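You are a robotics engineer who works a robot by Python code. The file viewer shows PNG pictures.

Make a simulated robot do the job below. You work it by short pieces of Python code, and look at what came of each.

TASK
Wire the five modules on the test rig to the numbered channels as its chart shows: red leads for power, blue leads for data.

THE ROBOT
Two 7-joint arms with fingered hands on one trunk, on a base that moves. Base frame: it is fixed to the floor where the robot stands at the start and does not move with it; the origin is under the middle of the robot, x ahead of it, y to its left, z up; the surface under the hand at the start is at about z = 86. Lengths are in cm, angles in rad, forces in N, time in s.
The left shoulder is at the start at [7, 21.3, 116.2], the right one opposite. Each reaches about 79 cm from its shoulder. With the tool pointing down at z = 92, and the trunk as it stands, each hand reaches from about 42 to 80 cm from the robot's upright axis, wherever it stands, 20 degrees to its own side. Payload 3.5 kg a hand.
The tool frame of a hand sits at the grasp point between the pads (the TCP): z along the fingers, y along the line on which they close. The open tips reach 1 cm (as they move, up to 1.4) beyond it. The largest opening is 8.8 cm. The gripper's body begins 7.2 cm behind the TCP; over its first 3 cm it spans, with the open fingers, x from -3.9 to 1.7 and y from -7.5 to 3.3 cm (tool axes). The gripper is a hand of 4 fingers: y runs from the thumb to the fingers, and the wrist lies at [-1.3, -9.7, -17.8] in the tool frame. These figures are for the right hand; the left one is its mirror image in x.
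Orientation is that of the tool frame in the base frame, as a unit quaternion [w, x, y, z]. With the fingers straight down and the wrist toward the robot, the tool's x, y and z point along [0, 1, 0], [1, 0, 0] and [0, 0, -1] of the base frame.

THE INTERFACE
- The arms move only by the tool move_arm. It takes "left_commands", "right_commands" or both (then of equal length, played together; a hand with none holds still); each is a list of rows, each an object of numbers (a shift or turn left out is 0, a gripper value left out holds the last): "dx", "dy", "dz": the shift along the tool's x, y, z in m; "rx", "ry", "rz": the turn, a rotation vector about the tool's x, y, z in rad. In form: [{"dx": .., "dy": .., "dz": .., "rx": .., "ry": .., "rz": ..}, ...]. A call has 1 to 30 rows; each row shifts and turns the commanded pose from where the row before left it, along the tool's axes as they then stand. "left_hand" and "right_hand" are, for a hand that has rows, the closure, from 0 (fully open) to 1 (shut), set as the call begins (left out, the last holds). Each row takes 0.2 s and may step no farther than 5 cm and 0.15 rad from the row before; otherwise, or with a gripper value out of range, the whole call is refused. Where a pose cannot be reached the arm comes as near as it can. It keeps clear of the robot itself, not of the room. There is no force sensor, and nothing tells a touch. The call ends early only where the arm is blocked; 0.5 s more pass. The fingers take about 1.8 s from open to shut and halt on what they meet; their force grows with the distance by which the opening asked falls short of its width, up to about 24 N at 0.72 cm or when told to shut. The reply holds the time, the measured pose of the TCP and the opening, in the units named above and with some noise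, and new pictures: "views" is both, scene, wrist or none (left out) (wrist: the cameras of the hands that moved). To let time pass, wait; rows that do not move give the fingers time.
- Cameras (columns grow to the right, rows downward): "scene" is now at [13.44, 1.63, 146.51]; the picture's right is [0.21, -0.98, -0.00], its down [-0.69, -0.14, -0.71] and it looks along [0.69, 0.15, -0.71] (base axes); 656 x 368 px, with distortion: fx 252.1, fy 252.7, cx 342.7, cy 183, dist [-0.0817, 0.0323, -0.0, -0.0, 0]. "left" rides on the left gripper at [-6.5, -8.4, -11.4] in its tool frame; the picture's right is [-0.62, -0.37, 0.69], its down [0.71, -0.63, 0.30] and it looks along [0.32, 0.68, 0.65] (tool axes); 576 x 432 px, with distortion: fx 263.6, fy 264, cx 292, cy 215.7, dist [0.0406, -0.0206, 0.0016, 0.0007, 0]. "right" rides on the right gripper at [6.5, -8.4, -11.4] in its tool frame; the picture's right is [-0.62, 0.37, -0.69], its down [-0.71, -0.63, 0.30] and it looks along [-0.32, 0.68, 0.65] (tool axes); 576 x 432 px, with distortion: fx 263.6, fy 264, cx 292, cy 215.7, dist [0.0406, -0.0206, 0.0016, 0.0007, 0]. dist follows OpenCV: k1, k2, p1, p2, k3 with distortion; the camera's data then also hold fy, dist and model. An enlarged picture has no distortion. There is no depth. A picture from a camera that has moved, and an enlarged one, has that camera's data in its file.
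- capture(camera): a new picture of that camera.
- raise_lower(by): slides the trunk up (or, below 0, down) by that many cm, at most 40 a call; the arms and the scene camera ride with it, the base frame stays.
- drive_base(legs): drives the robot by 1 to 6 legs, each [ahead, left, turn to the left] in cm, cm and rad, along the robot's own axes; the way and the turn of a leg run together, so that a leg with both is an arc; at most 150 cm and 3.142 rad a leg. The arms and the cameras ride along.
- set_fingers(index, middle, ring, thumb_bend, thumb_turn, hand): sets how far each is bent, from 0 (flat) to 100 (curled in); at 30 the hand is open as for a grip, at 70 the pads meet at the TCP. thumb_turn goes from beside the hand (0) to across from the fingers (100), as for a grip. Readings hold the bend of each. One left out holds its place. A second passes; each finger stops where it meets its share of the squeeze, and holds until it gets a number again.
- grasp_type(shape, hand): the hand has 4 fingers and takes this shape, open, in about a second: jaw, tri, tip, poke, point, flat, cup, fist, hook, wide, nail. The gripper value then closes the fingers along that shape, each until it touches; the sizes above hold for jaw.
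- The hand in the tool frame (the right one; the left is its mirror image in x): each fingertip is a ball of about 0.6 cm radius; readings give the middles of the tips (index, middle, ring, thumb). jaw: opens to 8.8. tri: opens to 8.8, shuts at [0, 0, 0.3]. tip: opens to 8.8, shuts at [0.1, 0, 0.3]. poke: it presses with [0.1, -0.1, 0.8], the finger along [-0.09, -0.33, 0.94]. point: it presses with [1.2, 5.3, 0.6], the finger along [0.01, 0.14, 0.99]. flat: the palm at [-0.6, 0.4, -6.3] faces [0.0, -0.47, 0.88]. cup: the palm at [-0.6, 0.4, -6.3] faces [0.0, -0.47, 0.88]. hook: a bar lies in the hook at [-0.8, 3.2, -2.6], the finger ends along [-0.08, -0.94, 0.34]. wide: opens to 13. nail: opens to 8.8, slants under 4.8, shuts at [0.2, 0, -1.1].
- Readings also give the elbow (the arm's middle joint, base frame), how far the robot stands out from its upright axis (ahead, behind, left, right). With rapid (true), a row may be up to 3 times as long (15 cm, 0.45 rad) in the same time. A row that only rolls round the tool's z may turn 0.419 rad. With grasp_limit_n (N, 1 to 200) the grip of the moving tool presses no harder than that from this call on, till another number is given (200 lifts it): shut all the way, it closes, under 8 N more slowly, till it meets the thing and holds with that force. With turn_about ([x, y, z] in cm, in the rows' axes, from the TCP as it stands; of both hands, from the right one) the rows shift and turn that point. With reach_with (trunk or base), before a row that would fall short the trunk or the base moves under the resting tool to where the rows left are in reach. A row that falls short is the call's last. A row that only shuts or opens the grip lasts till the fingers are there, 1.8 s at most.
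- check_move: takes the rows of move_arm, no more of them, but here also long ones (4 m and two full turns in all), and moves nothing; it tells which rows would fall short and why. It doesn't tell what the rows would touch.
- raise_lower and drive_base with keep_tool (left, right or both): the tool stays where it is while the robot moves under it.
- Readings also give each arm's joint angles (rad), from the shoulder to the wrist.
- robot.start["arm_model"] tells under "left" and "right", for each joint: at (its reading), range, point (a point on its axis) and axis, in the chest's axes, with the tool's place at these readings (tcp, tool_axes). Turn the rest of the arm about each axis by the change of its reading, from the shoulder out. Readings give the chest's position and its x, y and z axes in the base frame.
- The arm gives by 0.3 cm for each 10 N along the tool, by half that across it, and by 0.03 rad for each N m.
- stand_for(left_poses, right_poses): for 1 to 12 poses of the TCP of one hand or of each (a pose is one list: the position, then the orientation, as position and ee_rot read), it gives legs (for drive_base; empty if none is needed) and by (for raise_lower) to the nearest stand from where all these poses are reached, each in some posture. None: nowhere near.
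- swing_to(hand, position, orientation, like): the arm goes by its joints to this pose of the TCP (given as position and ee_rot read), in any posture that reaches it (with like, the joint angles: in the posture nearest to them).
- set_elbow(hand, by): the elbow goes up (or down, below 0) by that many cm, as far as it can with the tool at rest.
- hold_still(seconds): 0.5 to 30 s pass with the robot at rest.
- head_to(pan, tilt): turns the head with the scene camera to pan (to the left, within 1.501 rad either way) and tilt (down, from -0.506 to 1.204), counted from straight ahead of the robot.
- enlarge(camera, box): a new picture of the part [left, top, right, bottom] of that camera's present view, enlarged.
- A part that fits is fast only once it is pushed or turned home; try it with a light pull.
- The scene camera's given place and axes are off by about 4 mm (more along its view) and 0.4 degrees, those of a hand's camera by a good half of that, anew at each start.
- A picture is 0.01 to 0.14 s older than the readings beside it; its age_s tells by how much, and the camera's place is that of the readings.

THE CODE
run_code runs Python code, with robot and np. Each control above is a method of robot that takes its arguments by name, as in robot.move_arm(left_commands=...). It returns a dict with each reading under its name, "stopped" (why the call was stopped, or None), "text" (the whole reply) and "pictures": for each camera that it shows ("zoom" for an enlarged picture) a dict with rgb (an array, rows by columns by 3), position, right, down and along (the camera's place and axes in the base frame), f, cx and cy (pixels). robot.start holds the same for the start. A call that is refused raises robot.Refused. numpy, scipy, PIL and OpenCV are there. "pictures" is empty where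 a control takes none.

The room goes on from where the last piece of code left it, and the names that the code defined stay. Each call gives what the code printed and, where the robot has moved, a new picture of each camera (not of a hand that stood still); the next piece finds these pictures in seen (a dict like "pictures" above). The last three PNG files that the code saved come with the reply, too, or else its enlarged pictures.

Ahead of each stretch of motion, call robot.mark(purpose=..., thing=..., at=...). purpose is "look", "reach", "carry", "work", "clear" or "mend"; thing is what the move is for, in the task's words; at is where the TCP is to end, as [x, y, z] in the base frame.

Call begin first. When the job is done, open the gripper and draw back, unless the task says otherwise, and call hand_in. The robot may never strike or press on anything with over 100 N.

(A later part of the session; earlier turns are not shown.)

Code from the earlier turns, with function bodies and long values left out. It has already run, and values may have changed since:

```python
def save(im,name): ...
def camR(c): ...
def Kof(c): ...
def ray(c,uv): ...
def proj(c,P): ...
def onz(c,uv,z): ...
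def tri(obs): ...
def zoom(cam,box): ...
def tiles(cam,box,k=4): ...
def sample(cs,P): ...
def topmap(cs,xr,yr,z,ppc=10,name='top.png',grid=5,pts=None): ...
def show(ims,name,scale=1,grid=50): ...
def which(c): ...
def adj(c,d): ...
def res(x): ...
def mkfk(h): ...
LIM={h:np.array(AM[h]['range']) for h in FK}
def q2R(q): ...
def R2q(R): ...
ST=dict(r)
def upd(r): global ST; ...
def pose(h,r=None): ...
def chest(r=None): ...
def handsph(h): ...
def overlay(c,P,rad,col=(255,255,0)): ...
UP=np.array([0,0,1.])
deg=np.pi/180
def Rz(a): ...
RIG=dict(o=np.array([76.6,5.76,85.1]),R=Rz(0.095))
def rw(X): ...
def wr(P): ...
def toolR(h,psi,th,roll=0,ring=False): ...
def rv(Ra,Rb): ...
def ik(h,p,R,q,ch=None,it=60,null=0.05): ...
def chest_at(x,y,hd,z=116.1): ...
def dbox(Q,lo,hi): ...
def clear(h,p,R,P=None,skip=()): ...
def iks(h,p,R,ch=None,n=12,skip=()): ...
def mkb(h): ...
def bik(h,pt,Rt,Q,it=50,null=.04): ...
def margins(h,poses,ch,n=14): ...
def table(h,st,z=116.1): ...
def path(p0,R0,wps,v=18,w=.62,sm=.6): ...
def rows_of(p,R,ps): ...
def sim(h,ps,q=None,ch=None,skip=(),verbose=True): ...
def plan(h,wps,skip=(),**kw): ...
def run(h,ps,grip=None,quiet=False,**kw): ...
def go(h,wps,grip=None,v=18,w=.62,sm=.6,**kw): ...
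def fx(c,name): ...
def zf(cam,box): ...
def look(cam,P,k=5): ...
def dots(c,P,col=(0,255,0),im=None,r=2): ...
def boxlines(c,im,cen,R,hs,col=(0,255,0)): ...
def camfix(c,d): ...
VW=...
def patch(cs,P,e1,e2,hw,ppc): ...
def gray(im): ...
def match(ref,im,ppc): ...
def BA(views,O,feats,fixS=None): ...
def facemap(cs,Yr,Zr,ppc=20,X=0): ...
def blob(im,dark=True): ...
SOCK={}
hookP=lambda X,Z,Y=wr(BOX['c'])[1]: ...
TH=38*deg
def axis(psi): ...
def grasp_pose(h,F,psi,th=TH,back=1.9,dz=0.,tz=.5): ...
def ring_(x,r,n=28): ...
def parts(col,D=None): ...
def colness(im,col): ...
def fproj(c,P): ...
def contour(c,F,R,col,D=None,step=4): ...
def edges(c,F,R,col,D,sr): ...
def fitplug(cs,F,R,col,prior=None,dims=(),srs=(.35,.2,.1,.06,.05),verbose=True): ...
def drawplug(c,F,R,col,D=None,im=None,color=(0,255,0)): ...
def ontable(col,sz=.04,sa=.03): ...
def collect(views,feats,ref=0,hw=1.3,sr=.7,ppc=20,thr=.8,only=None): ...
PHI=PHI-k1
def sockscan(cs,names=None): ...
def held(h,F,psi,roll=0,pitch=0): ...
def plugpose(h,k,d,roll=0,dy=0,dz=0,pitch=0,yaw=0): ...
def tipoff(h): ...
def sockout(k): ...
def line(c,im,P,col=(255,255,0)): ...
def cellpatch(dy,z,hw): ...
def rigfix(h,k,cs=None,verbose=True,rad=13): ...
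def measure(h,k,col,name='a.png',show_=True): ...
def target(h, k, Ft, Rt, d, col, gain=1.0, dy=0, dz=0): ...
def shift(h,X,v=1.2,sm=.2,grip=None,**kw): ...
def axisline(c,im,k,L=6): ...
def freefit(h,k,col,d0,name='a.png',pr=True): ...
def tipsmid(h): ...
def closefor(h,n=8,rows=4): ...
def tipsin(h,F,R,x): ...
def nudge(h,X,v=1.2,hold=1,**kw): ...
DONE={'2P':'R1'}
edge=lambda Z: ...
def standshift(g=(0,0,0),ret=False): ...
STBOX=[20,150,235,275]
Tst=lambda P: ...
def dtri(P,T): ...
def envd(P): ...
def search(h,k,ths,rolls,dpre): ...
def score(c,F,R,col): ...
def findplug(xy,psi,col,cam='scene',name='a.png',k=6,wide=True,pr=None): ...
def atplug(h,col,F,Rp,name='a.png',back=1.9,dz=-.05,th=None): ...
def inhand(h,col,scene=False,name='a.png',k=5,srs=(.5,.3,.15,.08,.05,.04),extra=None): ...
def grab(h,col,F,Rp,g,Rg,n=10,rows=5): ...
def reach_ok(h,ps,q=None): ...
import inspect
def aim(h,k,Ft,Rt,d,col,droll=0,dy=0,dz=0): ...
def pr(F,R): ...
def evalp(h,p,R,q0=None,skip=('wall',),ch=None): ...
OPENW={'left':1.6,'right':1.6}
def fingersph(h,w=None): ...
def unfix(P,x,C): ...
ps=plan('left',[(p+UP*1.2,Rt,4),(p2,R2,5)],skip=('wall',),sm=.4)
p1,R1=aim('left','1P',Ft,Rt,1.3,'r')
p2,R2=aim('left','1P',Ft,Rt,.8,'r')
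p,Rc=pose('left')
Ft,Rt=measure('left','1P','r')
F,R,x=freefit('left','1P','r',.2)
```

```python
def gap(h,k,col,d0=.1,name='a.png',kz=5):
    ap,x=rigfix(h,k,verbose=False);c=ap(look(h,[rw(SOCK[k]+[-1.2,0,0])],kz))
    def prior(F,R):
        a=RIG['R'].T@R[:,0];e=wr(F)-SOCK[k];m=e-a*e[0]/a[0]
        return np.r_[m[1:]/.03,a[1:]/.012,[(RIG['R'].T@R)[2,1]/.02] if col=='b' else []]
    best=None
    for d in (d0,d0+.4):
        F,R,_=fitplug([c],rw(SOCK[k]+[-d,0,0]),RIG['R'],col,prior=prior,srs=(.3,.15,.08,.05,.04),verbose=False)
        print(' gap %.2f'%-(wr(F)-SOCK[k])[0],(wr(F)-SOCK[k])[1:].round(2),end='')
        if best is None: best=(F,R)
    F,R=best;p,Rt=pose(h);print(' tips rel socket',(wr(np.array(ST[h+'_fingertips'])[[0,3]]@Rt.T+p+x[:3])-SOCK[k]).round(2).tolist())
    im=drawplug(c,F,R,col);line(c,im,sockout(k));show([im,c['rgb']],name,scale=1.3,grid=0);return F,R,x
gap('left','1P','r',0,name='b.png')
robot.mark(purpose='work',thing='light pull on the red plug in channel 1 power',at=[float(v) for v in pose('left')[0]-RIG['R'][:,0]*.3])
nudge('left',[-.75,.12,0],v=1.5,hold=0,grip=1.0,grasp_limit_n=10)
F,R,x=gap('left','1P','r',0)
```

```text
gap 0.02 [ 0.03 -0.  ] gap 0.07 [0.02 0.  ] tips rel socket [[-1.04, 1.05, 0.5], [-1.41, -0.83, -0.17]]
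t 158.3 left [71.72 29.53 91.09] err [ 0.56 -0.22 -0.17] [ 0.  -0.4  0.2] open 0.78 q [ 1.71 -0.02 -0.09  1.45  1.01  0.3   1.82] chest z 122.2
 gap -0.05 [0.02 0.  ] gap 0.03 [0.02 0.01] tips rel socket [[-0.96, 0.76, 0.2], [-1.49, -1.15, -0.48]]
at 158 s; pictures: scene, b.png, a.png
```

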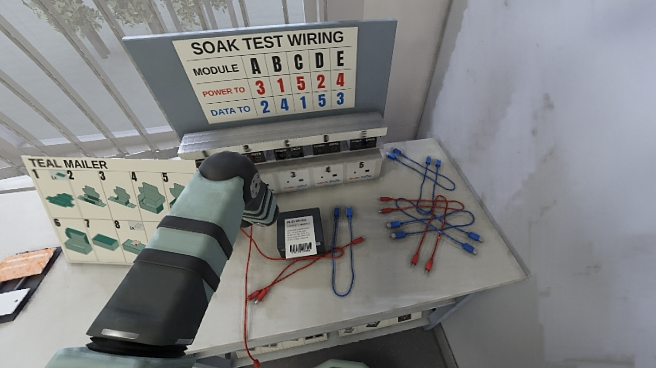

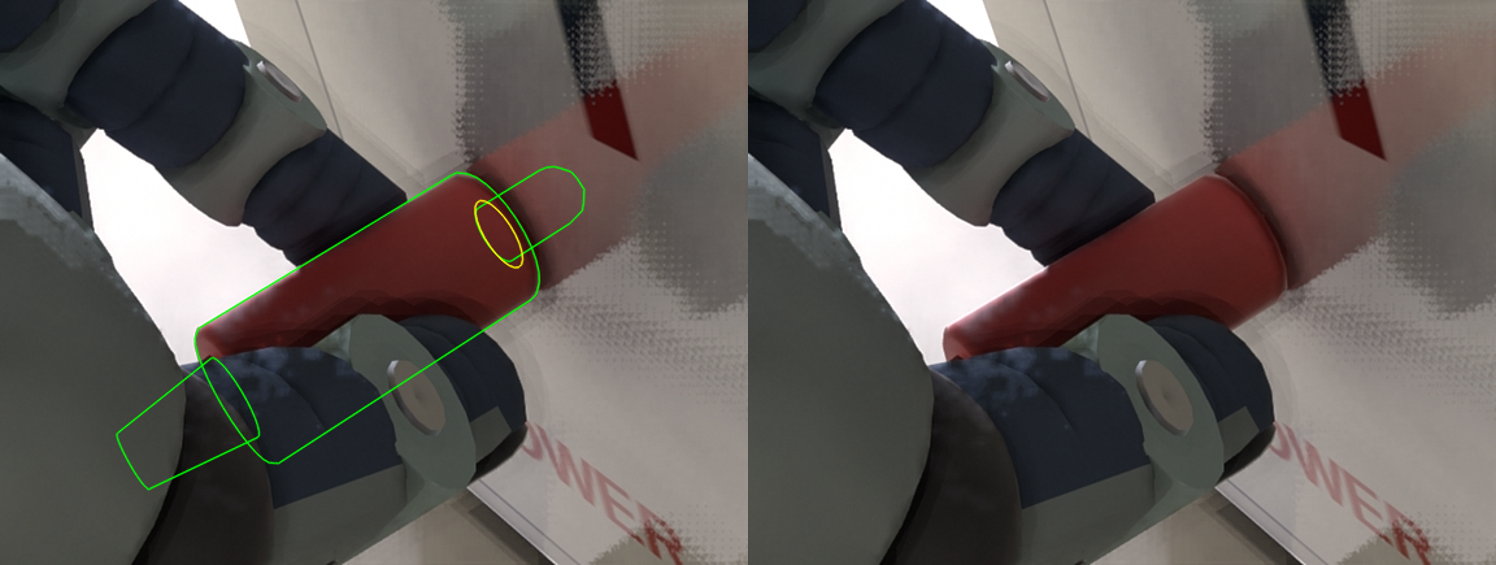

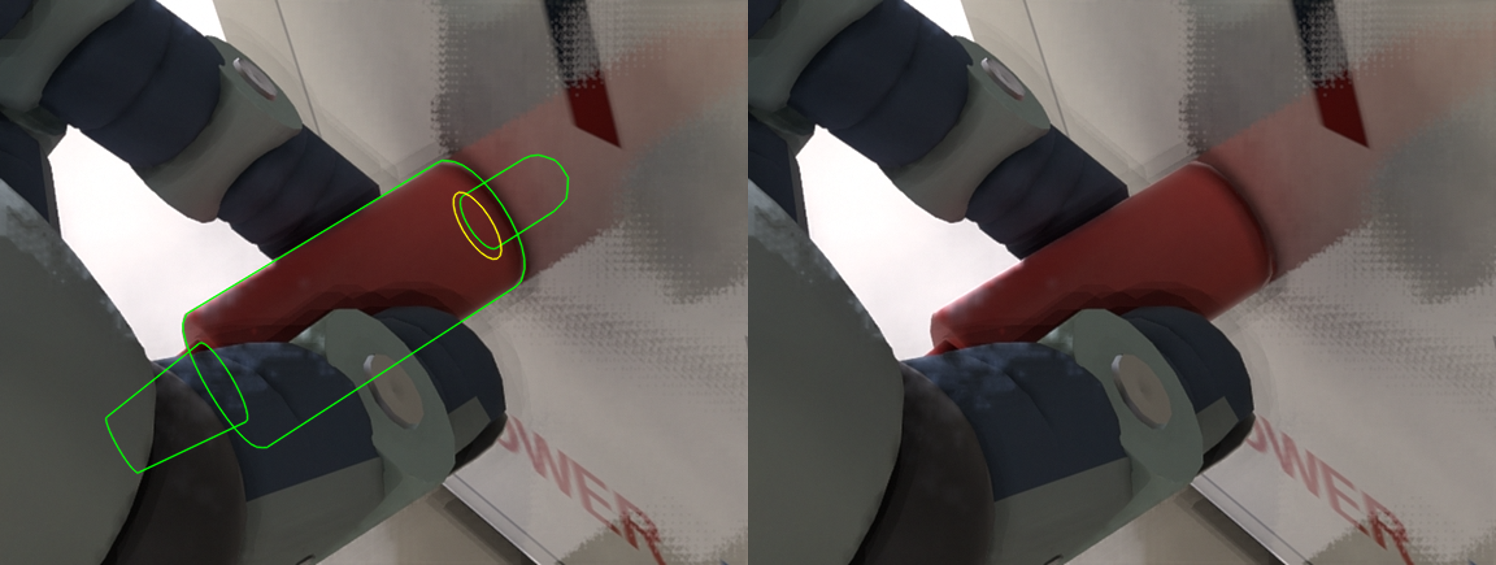

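```python
nudge('left',[-.4,.05,.05],v=1.5,hold=0)
F,R,x=gap('left','1P','r',0)
cs=[fx(c,'scene') for c in tiles('scene',[235,195,385,310],6)]
topmap(cs,(34,72),(-20,24),86.3,ppc=26,name='top.png')
```

```text
t 159.4 left [71.62 29.55 91.24] err [0.3  0.01 0.1 ] [ 0.1 -0.   0.1] open 0.8 q [ 1.71 -0.02 -0.09  1.47  1.02  0.3   1.84] chest z 122.17
 gap -0.05 [0.02 0.01] gap -0.01 [0.03 0.01] tips rel socket [[-1.14, 0.88, 0.68], [-1.42, -0.96, 0.07]]
at 159 s; pictures: scene, a.png, top.png
```

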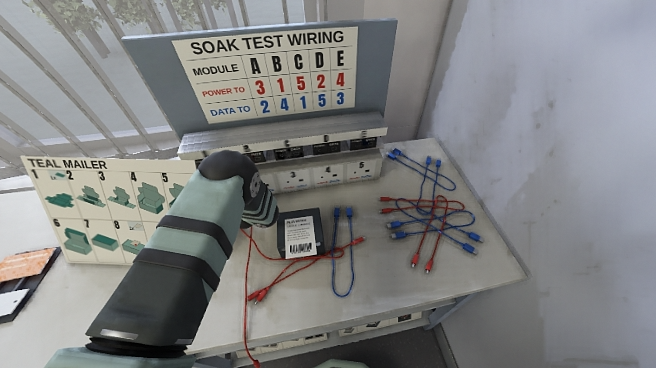

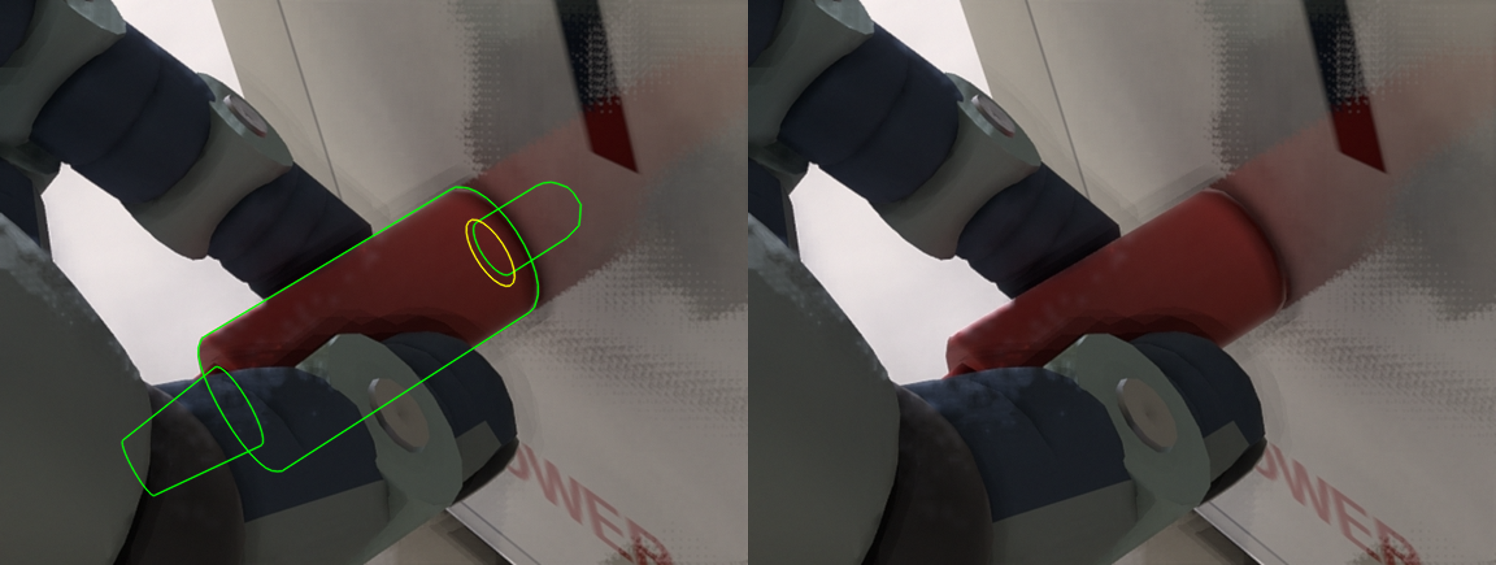

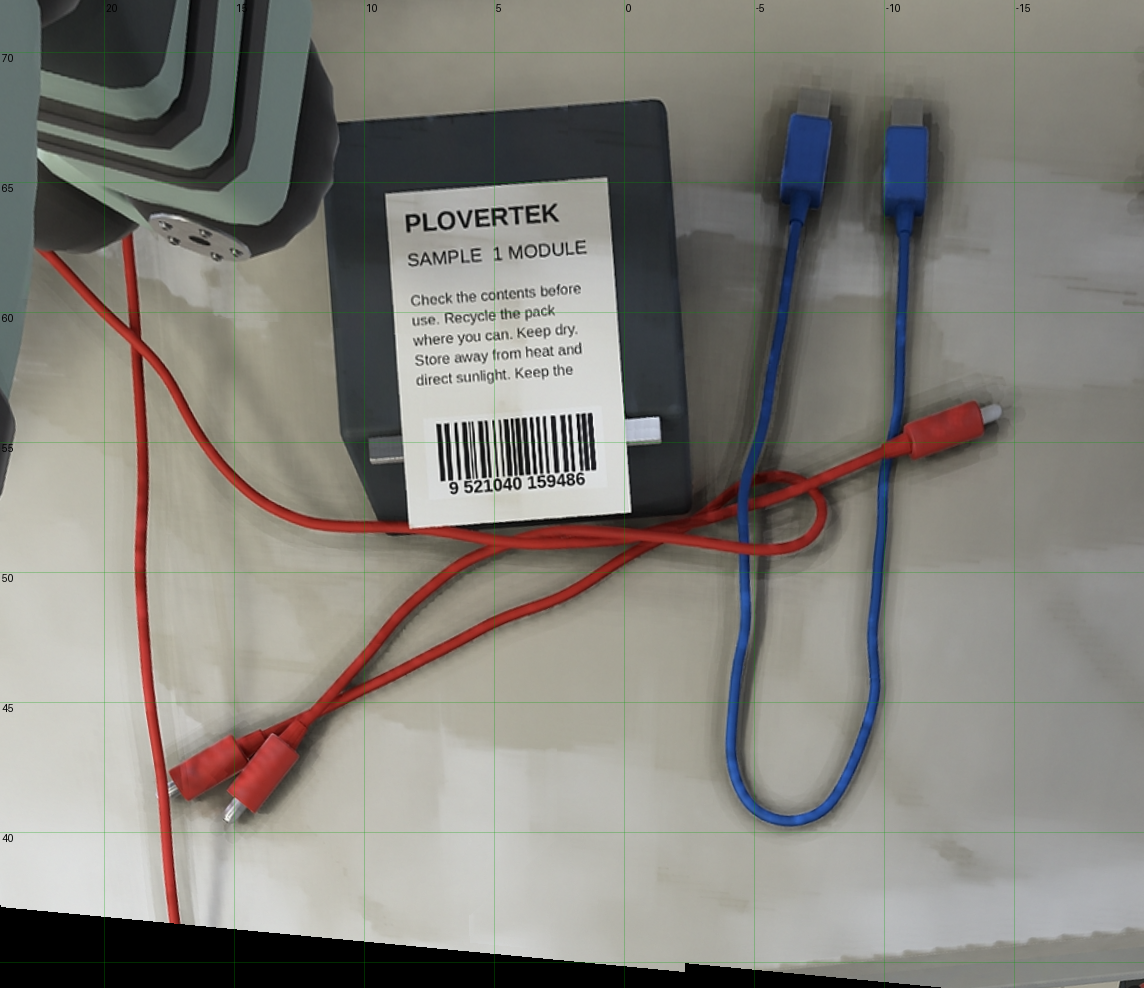

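```python
DONE['1P']='R3'
Fb,Rb,psi=findplug((67.1,-7.2),-3*deg,'b');print(Fb,psi/deg,wr(Fb))
c=look('scene',[Fb],6)
F,R,D=fitplug([c],Fb,Rb,'b',prior=ontable('b',.04,.05),dims=('L','w','pin','pw'),srs=(.15,.08,.05))
show([drawplug(c,F,R,'b',D)],'b.png',scale=2)
```

```text
fit b F [66.942 -7.147 86.623] yaw -8.7 pitch 0.9 roll -2.1 n [34] {}
 score [0.93 0.05]
[66.942 -7.147 86.623] -8.67460839716572 [-10.106 -11.979   0.533]
fit b F [66.94  -7.159 86.613] yaw -8.6 pitch 0.5 roll -0.7 n [39] {'L': np.float64(2.776), 'w': np.float64(0.817), 'pin': np.float64(1.2), 'pw': np.float64(0.6)}
at 159 s; pictures: a.png, b.png
```

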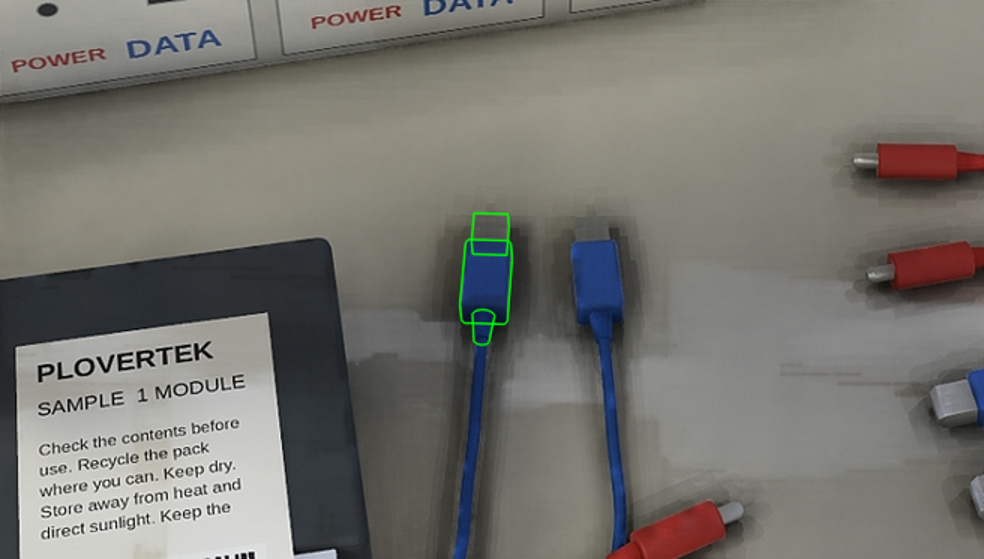

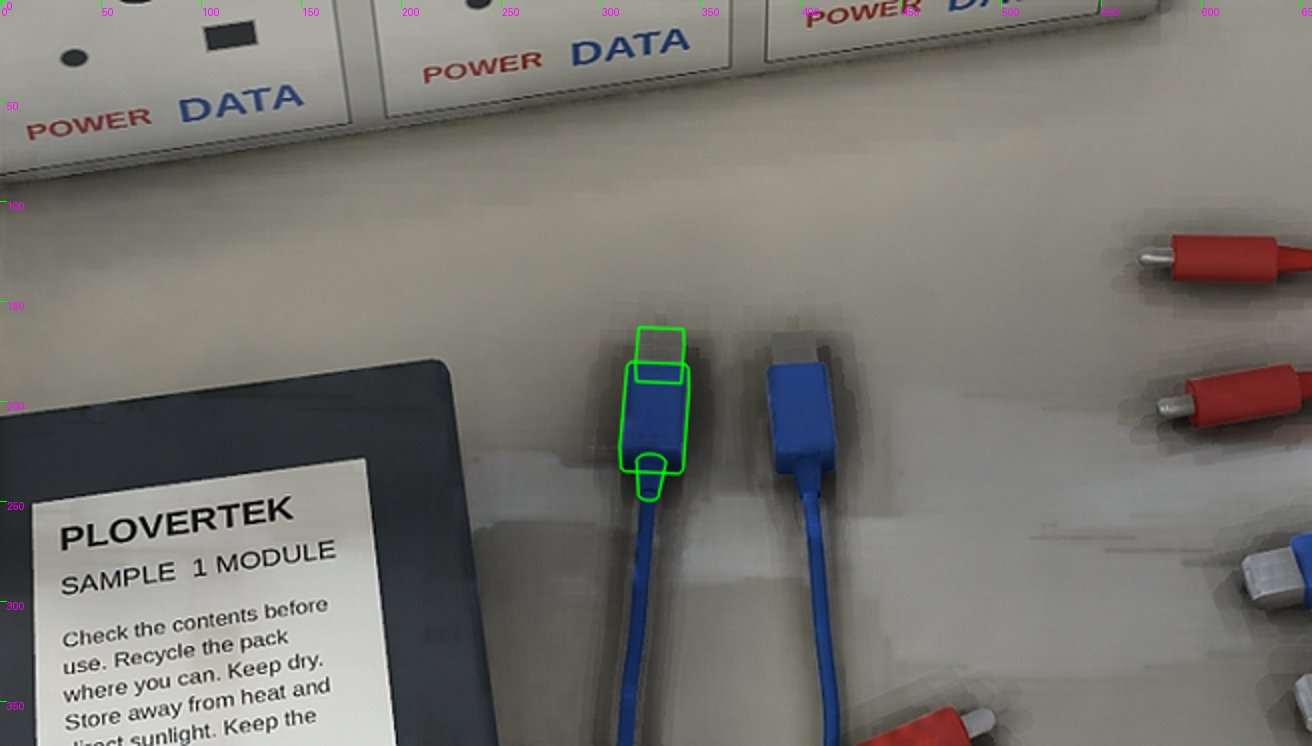

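```python
p,Rc=pose('left');RR=RIG['R']
g,Rg=grasp_pose('left',Fb,psi,TH,back=1.7,dz=0,tz=.33)
R_a=toolR('left',PHI,38*deg,12*deg)
w1=[(p+RR@[-.7,-.35,1.8],Rc,4),(p+RR@[-1.5,-3.5,4.5],R_a,10)]
w2=[(rw([-7,6,11]),toolR('left',PHI-4*deg,38*deg,3*deg)),(rw([-10,-8,9]),Rg),(g+UP*5,Rg,12),(g+UP*1.8,Rg,6)]
OPENW['left']=2.2
ps=plan('left',w1+w2,v=18)
```

```text
sim rows 21 err 0.99 margin 0.01 q [ 1.56 -0.39  0.68  0.94  1.45  0.14  1.71] elbow [ 42.  -1. 120.] {'rig': (1.4, 40, 0), 'board': (0.6, 46, 0), 'table': (2.2, 46, 20), 'wall': (36.6, 49, 19), 'box': (0.3, 46, 15)}
check: every row is in reach
left fingertips at the last pose, as now bent (base frame): [[65.2, -6.0, 88.5], [61.2, -6.6, 92.0], [59.7, -6.5, 91.6], [65.0, -8.0, 88.7]]
at 159 s; pictures: scene
```

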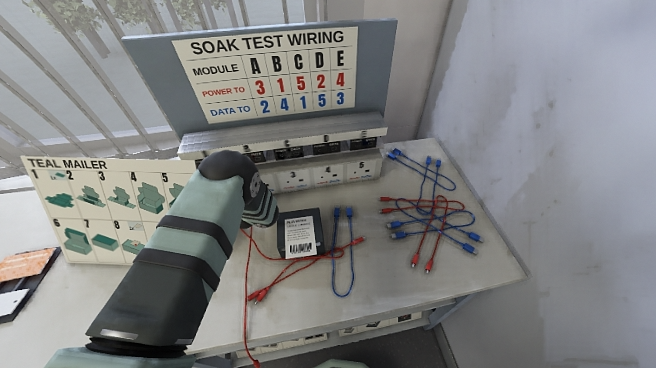

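```python
print(LIM['left'].round(2).tolist())
for yw in (0,-6,-12):
  for th in (34,38):
    g,Rg=grasp_pose('left',Fb,psi+yw*deg,th*deg,back=1.7,dz=0,tz=.33)
    e,m,cl,q=evalp('left',g,Rg);print(yw,th,round(e,2),round(m,2),cl,q.round(2))
g,Rg=grasp_pose('left',Fb,psi,TH,back=1.7,dz=0,tz=.33)
w2=[(rw([-6,6,11.5]),toolR('left',PHI-6*deg,38*deg,3*deg)),(rw([-9,-9,11]),Rg),(g+UP*5,Rg,12),(g+UP*1.8,Rg,6)]
ps=plan('left',w1+w2+[(g,Rg,4)],v=18)
for st in [(7.3,-2.9,-.204),(7.3,-2.9,-.35),(9,-8,-.3),(9,-15,-.45)]:
    ch=chest_at(*st,122.2)
    print(st,np.round(margins('left',[(g,Rg),(rw([-2,19.9,5]),toolR('left',PHI,38*deg)),(rw([-2,8.9,5]),toolR('left',PHI,38*deg))],ch),2))
```

```text
[[-1.15, 2.97], [-0.4, 2.57], [-2.57, 2.57], [0.03, 2.51], [-1.47, 1.47], [-2.01, 2.01], [-3.0, 3.0]]
0 34 2.28 0.01 {'rig': (11.3, 40), 'board': (28.9, 53), 'table': (0.6, 46), 'box': (1.4, 41)} [ 1.51 -0.39  0.64  0.84  1.42  0.07  1.61]
0 38 1.83 0.01 {'rig': (11.4, 40), 'board': (28.8, 53), 'table': (0.4, 46), 'box': (1.3, 41)} [ 1.5  -0.39  0.65  0.87  1.43  0.16  1.68]
-6 34 0.0 0.01 {'rig': (11.0, 40), 'board': (29.3, 53), 'table': (0.6, 46), 'box': (1.0, 32)} [ 1.61 -0.39  0.58  1.05  1.31  0.09  1.68]
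-6 38 0.0 0.01 {'rig': (11.1, 40), 'board': (29.2, 53), 'table': (0.4, 46), 'box': (0.9, 32)} [ 1.59 -0.39  0.58  1.08  1.33  0.16  1.76]
-12 34 0.01 0.01 {'rig': (10.7, 40), 'board': (29.4, 32), 'table': (0.6, 46), 'box': (0.3, 32)} [ 1.69 -0.39  0.49  1.22  1.18  0.1   1.73]
-12 38 0.0 0.02 {'rig': (10.7, 40), 'board': (29.3, 32), 'table': (0.4, 46), 'box': (0.1, 32)} [ 1.67 -0.38  0.51  1.24  1.21  0.19  1.79]
sim rows 24 err 1.00 margin 0.01 q [ 1.49 -0.39  0.69  0.85  1.45  0.2   1.66] elbow [ 42.  -1. 118.] {'rig': (1.4, 40, 0), 'board': (0.6, 46, 0), 'table': (0.4, 46, 23), 'wall': (36.5, 49, 23), 'box': (1.1, 46, 16)}
check: every row is in reach
left fingertips at the last pose, as now bent (base frame): [[65.2, -6.0, 86.7], [61.2, -6.6, 90.2], [59.7, -6.5, 89.8], [65.0, -8.0, 86.9]]
(7.3, -2.9, -0.204) [0.13 0.45 0.34]
(7.3, -2.9, -0.35) [0.09 0.61 0.39]
(9, -8, -0.3) [0.14 0.67 0.49]
(9, -15, -0.45) [0.32 0.8  0.66]
at 159 s; pictures: scene
```

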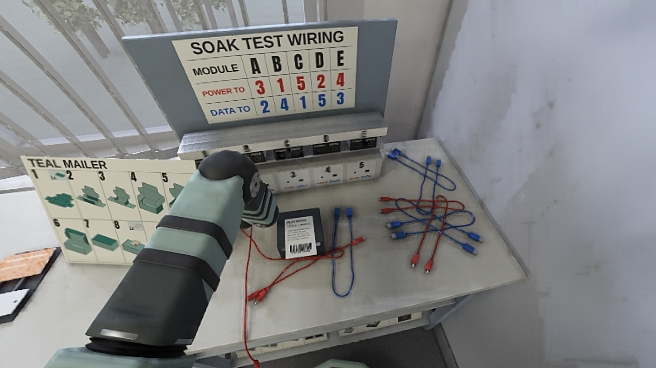

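```python
def base(): return np.array(ST['robot x, y, heading'],float)
def leg(st):
    b=base();d=np.array(st[:2])-b[:2];t=st[2]-b[2];a=b[2]+t/2
    k=1 if abs(t)<1e-3 else (t/2)/np.sin(t/2)
    return [float(k*(d[0]*np.cos(a)+d[1]*np.sin(a))),float(k*(-d[0]*np.sin(a)+d[1]*np.cos(a))),float(t)]
def ride(p,R,st,b=None):
    b=base() if b is None else b;D=Rz(st[2]-b[2]);return D@(p-[b[0],b[1],0])+[st[0],st[1],0],D@R
def ridecheck(st,poses,n=6):
    b=base()
    for h,(p,R) in poses.items():
        q,e,P=ik(h,p,R,np.array(ST[h+'_joint angles']),it=40,null=.1);worst={}
        for t in np.linspace(0,1,n):
            s=b+(np.array(st)-b)*t;p2,R2=ride(p,R,s);P2=np.array([ride(x,R,s)[0] for x in P])
            for k,v in clear(h,p2,R2,P2).items():
                if k not in worst or v[0]<worst[k][0]: worst[k]=(v[0],v[1],round(t,1))
        print(h,'ends',p2.round(1),wr(p2).round(1),worst)
def run2(pl,pr_,gl=None,gr=None,**kw):
    n=max(len(pl),len(pr_));pl=pl+[pl[-1]]*(n-len(pl));pr_=pr_+[pr_[-1]]*(n-len(pr_));assert n<=30
    a=dict(left_commands=rows_of(*pose('left'),pl),right_commands=rows_of(*pose('right'),pr_),**kw)
    if gl is not None: a['left_hand']=gl
    if gr is not None: a['right_hand']=gr
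    r=upd(robot.move_arm(**a))
    for h,ps in (('left',pl),('right',pr_)): print('t',r['time'],h,pose(h)[0],'err',(pose(h)[0]-ps[-1][0]).round(2),'q',np.round(ST[h+'_joint angles'],2),r['stopped'])
    return r
SL=(8.5,-15,-.45)
pL=plan('left',w1+[(rw([-10.5,14,12.5]),toolR('left',PHI,38*deg,0))],v=12)
pL=[(p,Rc)]*2+pL
pr0,Rr0=pose('right');b=base();S=ride(np.array([7,-21.3,0.]),np.eye(3),b,np.zeros(3))[0]
D=Rz(.36);pR=plan('right',[(D@(pr0-S)+S+UP*1,D@Rr0)],v=9)
ridecheck(SL,{'left':pL[-1],'right':pR[-1]});print(leg(SL),len(pL),len(pR))
```

```text
sim rows 13 err 0.00 margin 0.36 q [2.17 0.01 0.3  1.91 1.1  0.05 2.1 ] elbow [ 44.  11. 136.] {'rig': (1.4, 40, 0), 'board': (0.6, 46, 0), 'table': (4.1, 43, 0), 'wall': (57.6, 49, 12), 'box': (5.0, 49, 0)}
check: every row is in reach
left fingertips at the last pose, as now bent (base frame): [[63.8, 19.5, 98.5], [60.1, 18.0, 102.0], [58.6, 17.7, 101.6], [64.1, 17.5, 98.7]]
sim rows 13 err 0.00 margin 0.21 q [ 2.69 -0.    0.24  0.5  -0.75 -1.56  0.57] elbow [ 25. -27. 147.] {'rig': (31.6, 45, 11), 'board': (58.6, 40, 12), 'table': (46.1, 54, 11), 'wall': (16.7, 49, 0), 'box': (51.6, 54, 11)}
check: every row is in reach
right fingertips at the last pose, as now bent (base frame): [[59.5, -20.3, 148.2], [54.6, -21.9, 152.4], [54.5, -23.2, 153.0], [49.8, -21.8, 148.3]]
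left ends [68.7 -7.9 98.6] [ -8.5 -12.9  12.5] {'rig': (7.9, 40, np.float64(1.0)), 'board': (4.7, 42, np.float64(0.0)), 'table': (12.1, 46, np.float64(0.0)), 'wall': (34.9, 49, np.float64(1.0)), 'box': (4.8, 46, np.float64(0.4))}
right ends [ 50.4 -44.2 148.5] [-30.3 -47.2  62.4] {'rig': (31.6, 45, np.float64(0.0)), 'board': (58.6, 40, np.float64(0.0)), 'table': (46.2, 54, np.float64(0.0)), 'wall': (8.4, 49, np.float64(1.0)), 'box': (51.8, 54, np.float64(0.0))}
[5.0421020862259, -11.120338386450513, -0.24600000000000002] 15 13
at 159 s; pictures: scene
```

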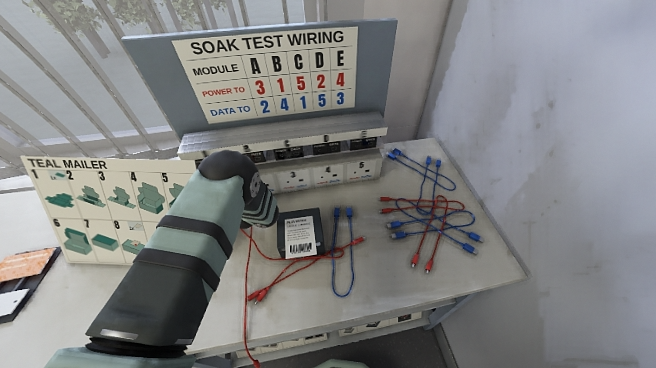

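```python
robot.mark(purpose='clear',thing='red plug in channel 1 power',at=[float(v) for v in pL[-1][0]])
r=run2(pL,pR,gl=.75)
if not r['stopped']:
    robot.mark(purpose='reach',thing='blue lead plug',at=[float(v) for v in g])
    r=upd(robot.drive_base(legs=[leg(SL)]));print(r['time'],r['stopped'],base(),pose('left')[0])
    Fb,Rb,psi=findplug((67.0,-7.2),-8*deg,'b');print(Fb,psi/deg)
```

```text
t 163.5 left [63.5  18.77 98.54] err [-0.42  0.11 -0.05] q [ 2.18 -0.01  0.28  1.92  1.08  0.03  2.12] None
t 163.5 right [ 54.82 -20.99 148.4 ] err [-0.21  0.03 -0.12] q [ 2.74 -0.01  0.21  0.58 -0.73 -1.51  0.55] None
166.8 stopped in leg 1: the robot was blocked; the commanded pose is now the measured one [  8.2   -13.52   -0.416] [67.92 -4.65 98.55]
fit b F [66.907 -6.487 86.635] yaw -8.0 pitch 1.3 roll -2.1 n [40] {}
 score [0.92 0.06]
[66.907 -6.487 86.635] -7.989001926574204
at 167 s; pictures: scene, right, left, a.png
```

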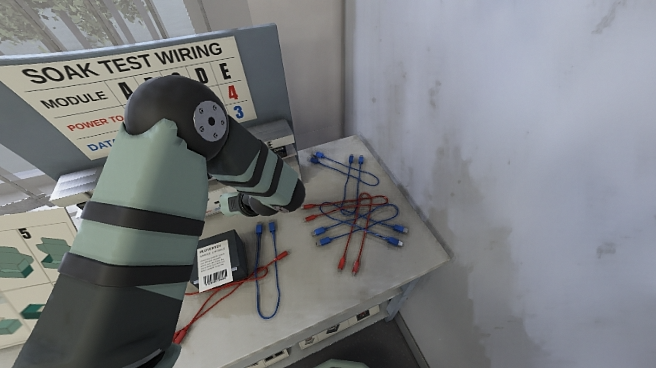

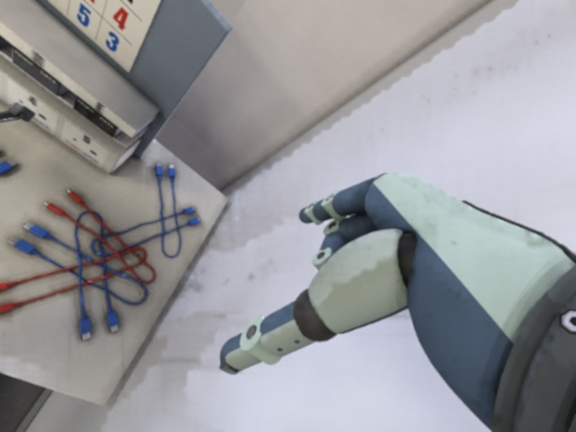

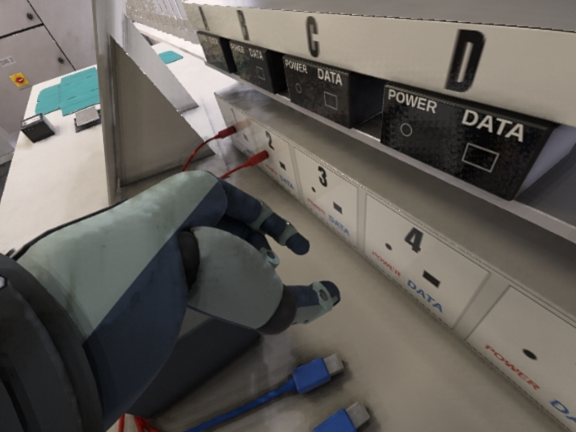

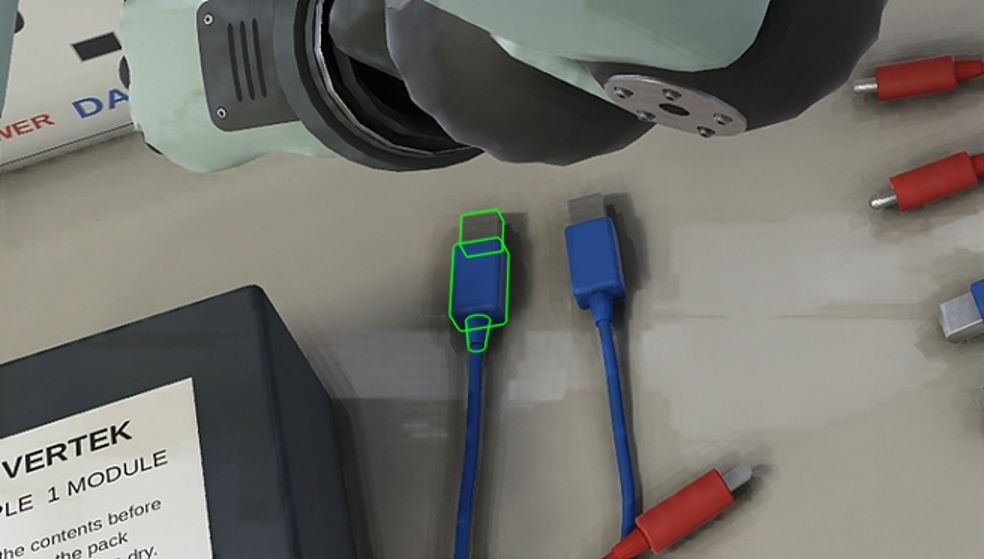

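```python
print(r['text'])
ap,x=rigfix('left','4P',rad=20)
c=robot.capture(camera='scene')['pictures']['scene'];cf=fx(c,'scene')
im=dots(cf,[rw(SOCK[k]) for k in SOCK]+[rw([-42.5,-60,0]),rw([17.5,-60,0])])
show([im],'a.png',scale=2)
show([zf('scene',[230,250,490,368])],'b.png',scale=1.8)
```

```text
time: 166.8
left_position: [67.92, -4.65, 98.55]
left_ee_rot: [0.323, 0.051, 0.945, -0.016]
left_opening: 2.22
left_shape: tip
left_bend: [59.0, 93.0, 95.0, 60.0, 100.0]
left_fingertips: [[0.01, 1.67, 0.22], [0.76, -0.29, -3.99], [2.07, -0.62, -4.6], [0.01, -1.8, 0.15]]
left_joint angles: [2.176, -0.016, 0.279, 1.927, 1.077, 0.03, 2.117]
left_elbow: [46.13, -8.19, 136.37]
right_position: [50.87, -41.77, 148.41]
right_ee_rot: [-0.001, 0.727, 0.687, -0.001]
right_opening: 8.54
right_shape: tip
right_bend: [31.0, 93.0, 95.0, 33.0, 97.0]
right_fingertips: [[0.0, 4.82, 0.16], [-0.79, -0.3, -3.98], [-2.14, -0.5, -4.66], [-0.02, -5.05, 0.11]]
right_joint angles: [2.742, -0.005, 0.204, 0.586, -0.731, -1.511, 0.548]
right_elbow: [19.17, -40.86, 148.04]
trunk travel left (down, up): [-78.5, 5.5]
robot x, y, heading: [8.2, -13.52, -0.416]
stands out: [55.8, 26.5, 35.6, 26.8]
chest position: [8.59, -13.69, 122.23]
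chest axes: [[0.9142, -0.4052, -0.0038], [0.4052, 0.9142, 0.0014], [0.0029, -0.0028, 1.0]]
head pan, tilt: [0.099, 0.852]
stopped in leg 1: the robot was blocked; the commanded pose is now the measured one
 rigfix n 37 shift(rig) [-0.013 -0.556 -0.004] rot [-0.078 -0.045 -0.456] resid [0.01 0.01 0.01 0.01 0.02 0.01 0.01 0.01 0.   0.   0.01 0.01 0.01 0.01 0.   0.01 0.   0.01 0.01 0.01 0.   0.03 0.03 0.   0.   0.01 0.01 0.   0.01 0.06 0.01
 0.03 0.02 0.01 0.01 0.01 0.01]
at 167 s; pictures: a.png, b.png
```

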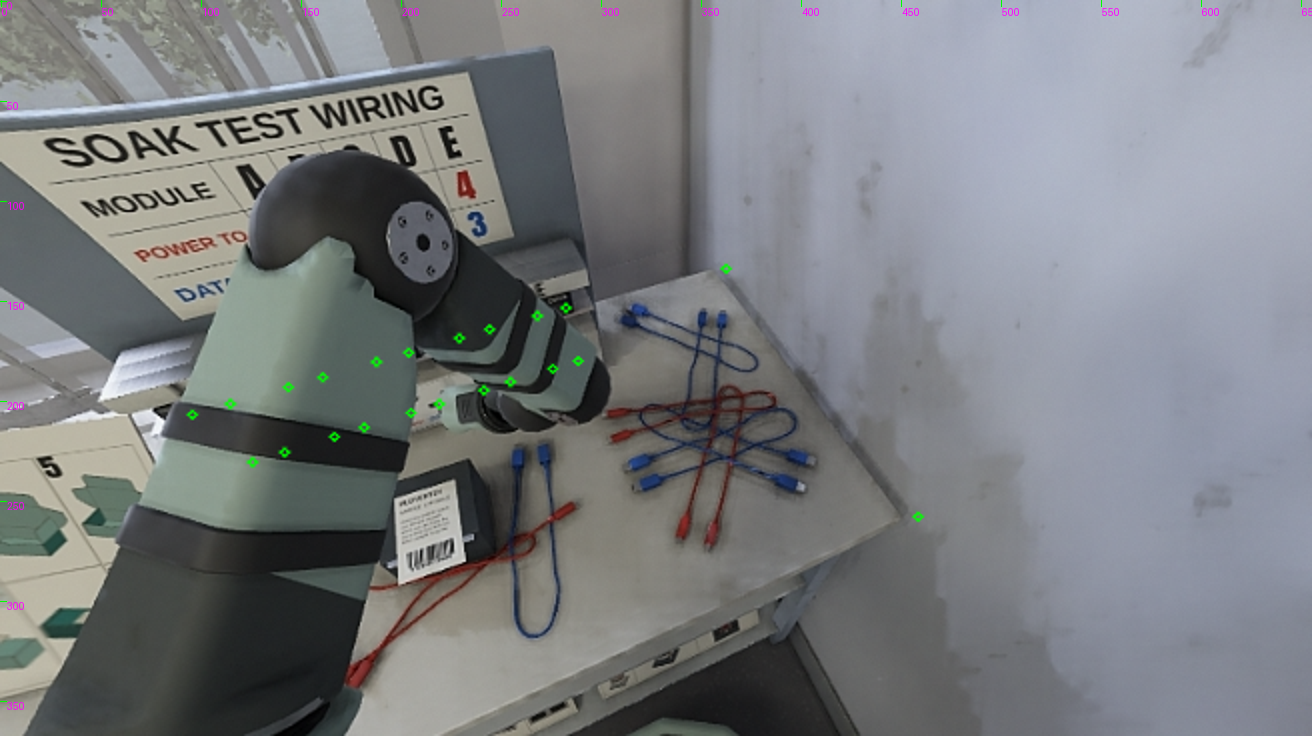

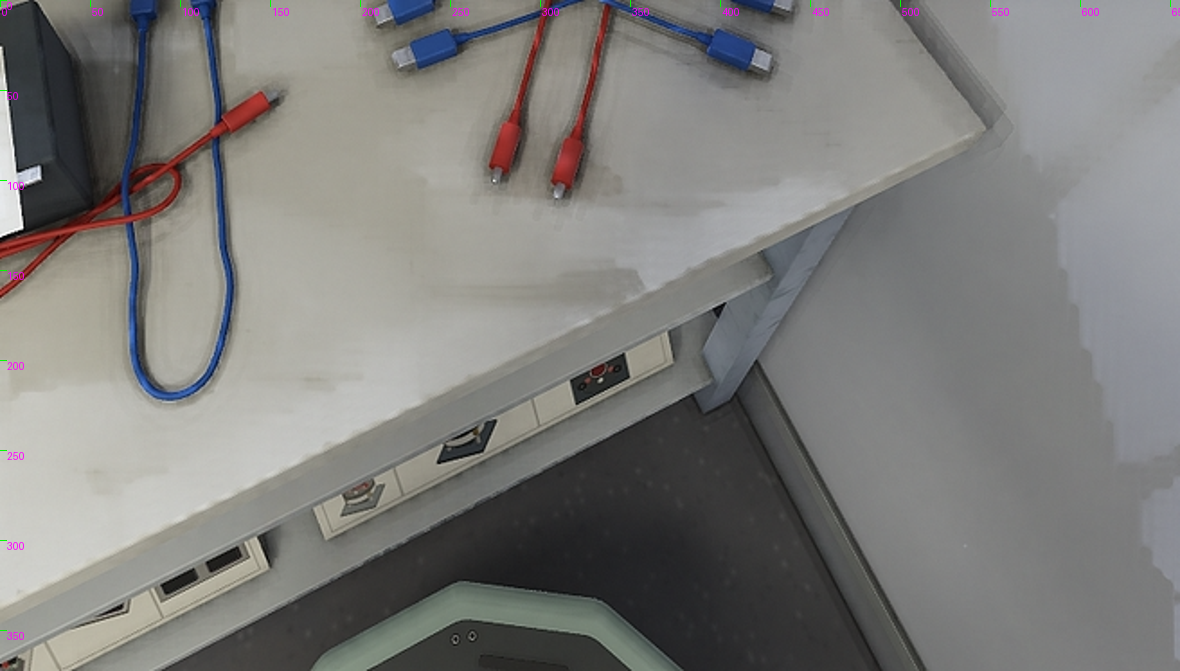

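```python
cz=zf('scene',[230,250,490,368]);s=1.8
foot=onz(cz,(703/s,412/s),0);print('leg foot',foot,wr(foot))
# shelf edge meets the leg
o,d=ray(cz,(710/s,383/s))
for z in (10,15,20,25,30): print(z,wr(onz(cz,(710/s,383/s),z)).round(1),wr(onz(cz,(170/s,668/s),z)).round(1),'base corner',wr(onz(cz,(460/s,581/s),z)).round(1),np.linalg.norm(onz(cz,(460/s,581/s),z)[:2]-base()[:2]).round(1),np.linalg.norm(onz(cz,(600/s,598/s),z)[:2]-base()[:2]).round(1))
print('base centre rig',wr([*base()[:2],0]))
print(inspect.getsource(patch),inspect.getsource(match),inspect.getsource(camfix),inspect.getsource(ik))
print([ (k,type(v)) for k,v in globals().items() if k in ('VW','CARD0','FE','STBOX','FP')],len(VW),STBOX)
```

```text
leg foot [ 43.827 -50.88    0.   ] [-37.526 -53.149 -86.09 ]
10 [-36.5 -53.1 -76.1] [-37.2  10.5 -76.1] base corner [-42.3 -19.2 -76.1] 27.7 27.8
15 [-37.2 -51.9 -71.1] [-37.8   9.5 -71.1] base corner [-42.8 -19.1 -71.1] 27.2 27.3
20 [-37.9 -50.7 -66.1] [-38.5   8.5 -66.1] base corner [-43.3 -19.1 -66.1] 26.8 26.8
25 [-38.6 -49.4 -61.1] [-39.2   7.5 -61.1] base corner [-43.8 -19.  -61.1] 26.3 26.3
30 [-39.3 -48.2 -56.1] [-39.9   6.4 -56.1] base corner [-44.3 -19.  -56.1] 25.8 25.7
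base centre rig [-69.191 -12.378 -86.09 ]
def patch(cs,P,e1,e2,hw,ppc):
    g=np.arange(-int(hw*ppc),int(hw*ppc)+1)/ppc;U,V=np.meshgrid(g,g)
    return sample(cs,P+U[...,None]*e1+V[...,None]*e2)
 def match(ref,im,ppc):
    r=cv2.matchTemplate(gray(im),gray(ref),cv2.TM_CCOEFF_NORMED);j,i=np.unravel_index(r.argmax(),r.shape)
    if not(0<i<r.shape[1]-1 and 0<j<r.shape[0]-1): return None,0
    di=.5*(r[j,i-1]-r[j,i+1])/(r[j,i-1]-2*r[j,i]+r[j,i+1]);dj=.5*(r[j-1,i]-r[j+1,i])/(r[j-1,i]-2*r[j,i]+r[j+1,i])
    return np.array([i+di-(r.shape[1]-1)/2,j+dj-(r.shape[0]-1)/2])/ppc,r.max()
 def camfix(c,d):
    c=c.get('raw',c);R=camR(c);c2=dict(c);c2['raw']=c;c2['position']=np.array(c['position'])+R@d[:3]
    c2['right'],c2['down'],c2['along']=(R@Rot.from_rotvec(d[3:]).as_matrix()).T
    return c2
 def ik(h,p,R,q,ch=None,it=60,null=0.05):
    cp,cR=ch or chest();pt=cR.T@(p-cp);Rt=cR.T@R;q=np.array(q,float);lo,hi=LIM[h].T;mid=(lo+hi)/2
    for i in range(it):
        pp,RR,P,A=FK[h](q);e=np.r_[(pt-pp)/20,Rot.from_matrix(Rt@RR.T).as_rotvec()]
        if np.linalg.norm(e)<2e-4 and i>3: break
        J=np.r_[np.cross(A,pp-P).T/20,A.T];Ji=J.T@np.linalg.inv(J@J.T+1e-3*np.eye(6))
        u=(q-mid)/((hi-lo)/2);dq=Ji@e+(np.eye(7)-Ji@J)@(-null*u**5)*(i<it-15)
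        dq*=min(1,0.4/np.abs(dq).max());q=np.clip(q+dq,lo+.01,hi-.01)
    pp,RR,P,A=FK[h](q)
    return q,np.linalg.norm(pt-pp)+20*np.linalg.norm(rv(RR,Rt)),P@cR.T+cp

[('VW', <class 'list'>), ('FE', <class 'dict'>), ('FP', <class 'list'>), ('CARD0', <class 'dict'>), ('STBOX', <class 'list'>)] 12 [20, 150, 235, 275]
at 167 s; pictures: 607_zoom.png
```

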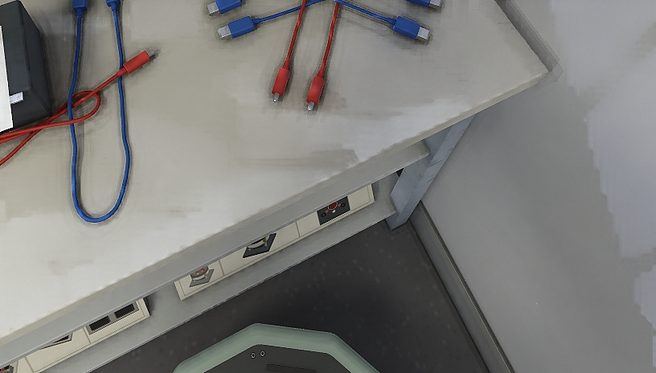

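```python
robot.mark(purpose='look',thing='what blocked the base',at=[float(v) for v in pose('left')[0]])
r=upd(robot.head_to(pan=-1.3,tilt=1.1));show([r['pictures']['scene']],'a.png',scale=2)
```

```text
at 169 s; pictures: scene, a.png
```

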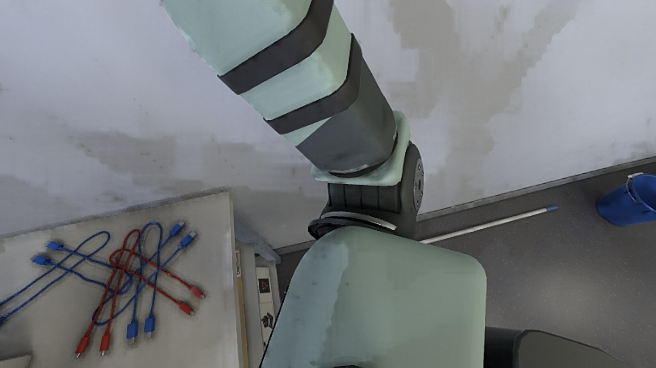

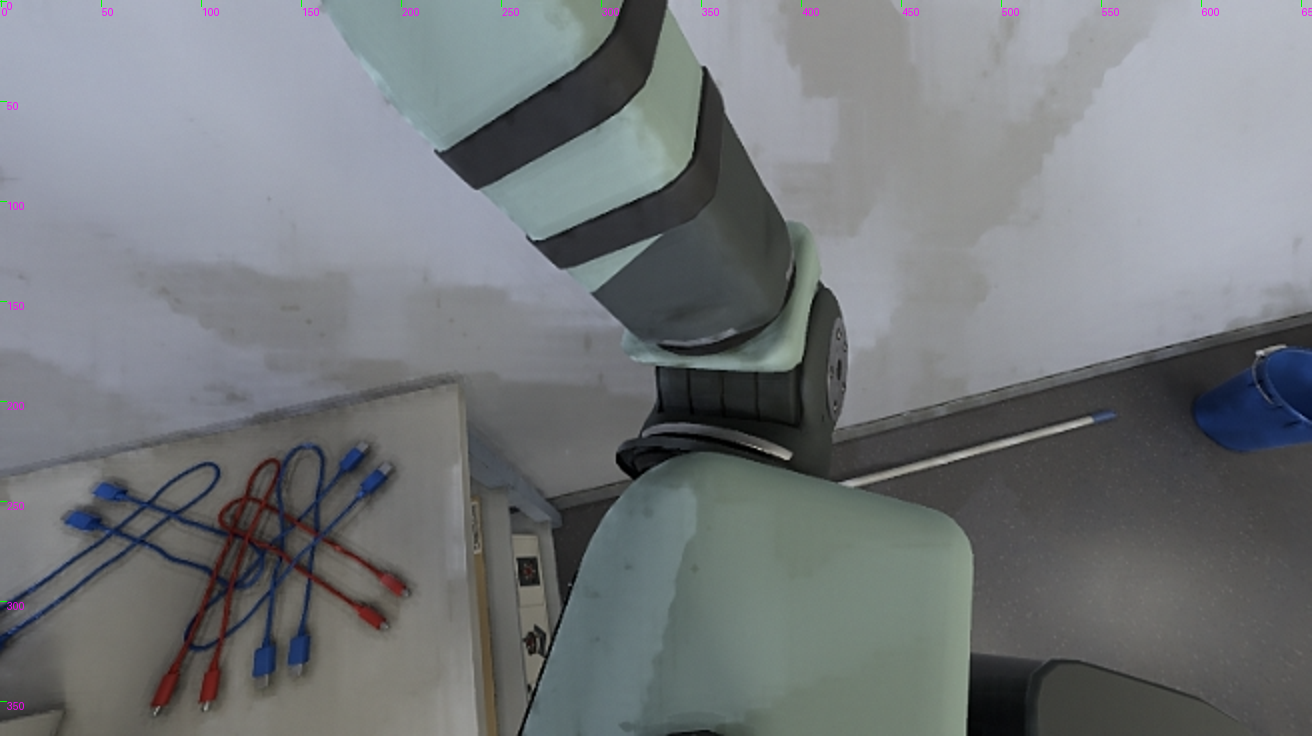

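```python
c=fx(r['pictures']['scene'],'scene')
for uv in [(556,208),(500,220),(420,242)]:
    print(uv,[onz(c,uv,z).round(0) for z in (1.5,10)])
print('skirting',[wr(onz(c,uv,0)).round(0) for uv in [(420,221),(600,174),(285,255)]],'bucket',onz(c,(612,222),0))
z1=zf('scene',[400,170,656,314]);z2=zf('scene',[250,220,400,368])
show([z1],'a.png',scale=1.8);show([z2],'b.png',scale=1.5)
print(base(),[ (i,v[0] if not isinstance(v[0],dict) else 'd',len(v[1])) for i,v in enumerate(VW)])
```

```text
(556, 208) [array([-136.,  -60.,    2.]), array([-128.,  -58.,   10.])]
(500, 220) [array([-94., -58.,   2.]), array([-88., -56.,  10.])]
(420, 242) [array([-39., -52.,   2.]), array([-36., -50.,  10.])]
skirting [array([-126.,  -59.,  -86.]), array([-268.,  -59.,  -86.]), array([-41., -58., -86.])] bucket [-170.014  -45.807    0.   ]
[  8.17  -13.5    -0.416] [(0, 'scene', 19), (1, 'left', 4), (2, 'right', 4), (3, 'scene', 12), (4, 'scene', 2), (5, 'left', 6), (6, 'right', 4), (7, 'left', 9), (8, 'scene', 4), (9, 'left', 9), (10, 'left', 8), (11, 'scene', 12)]
at 169 s; pictures: a.png, b.png
```

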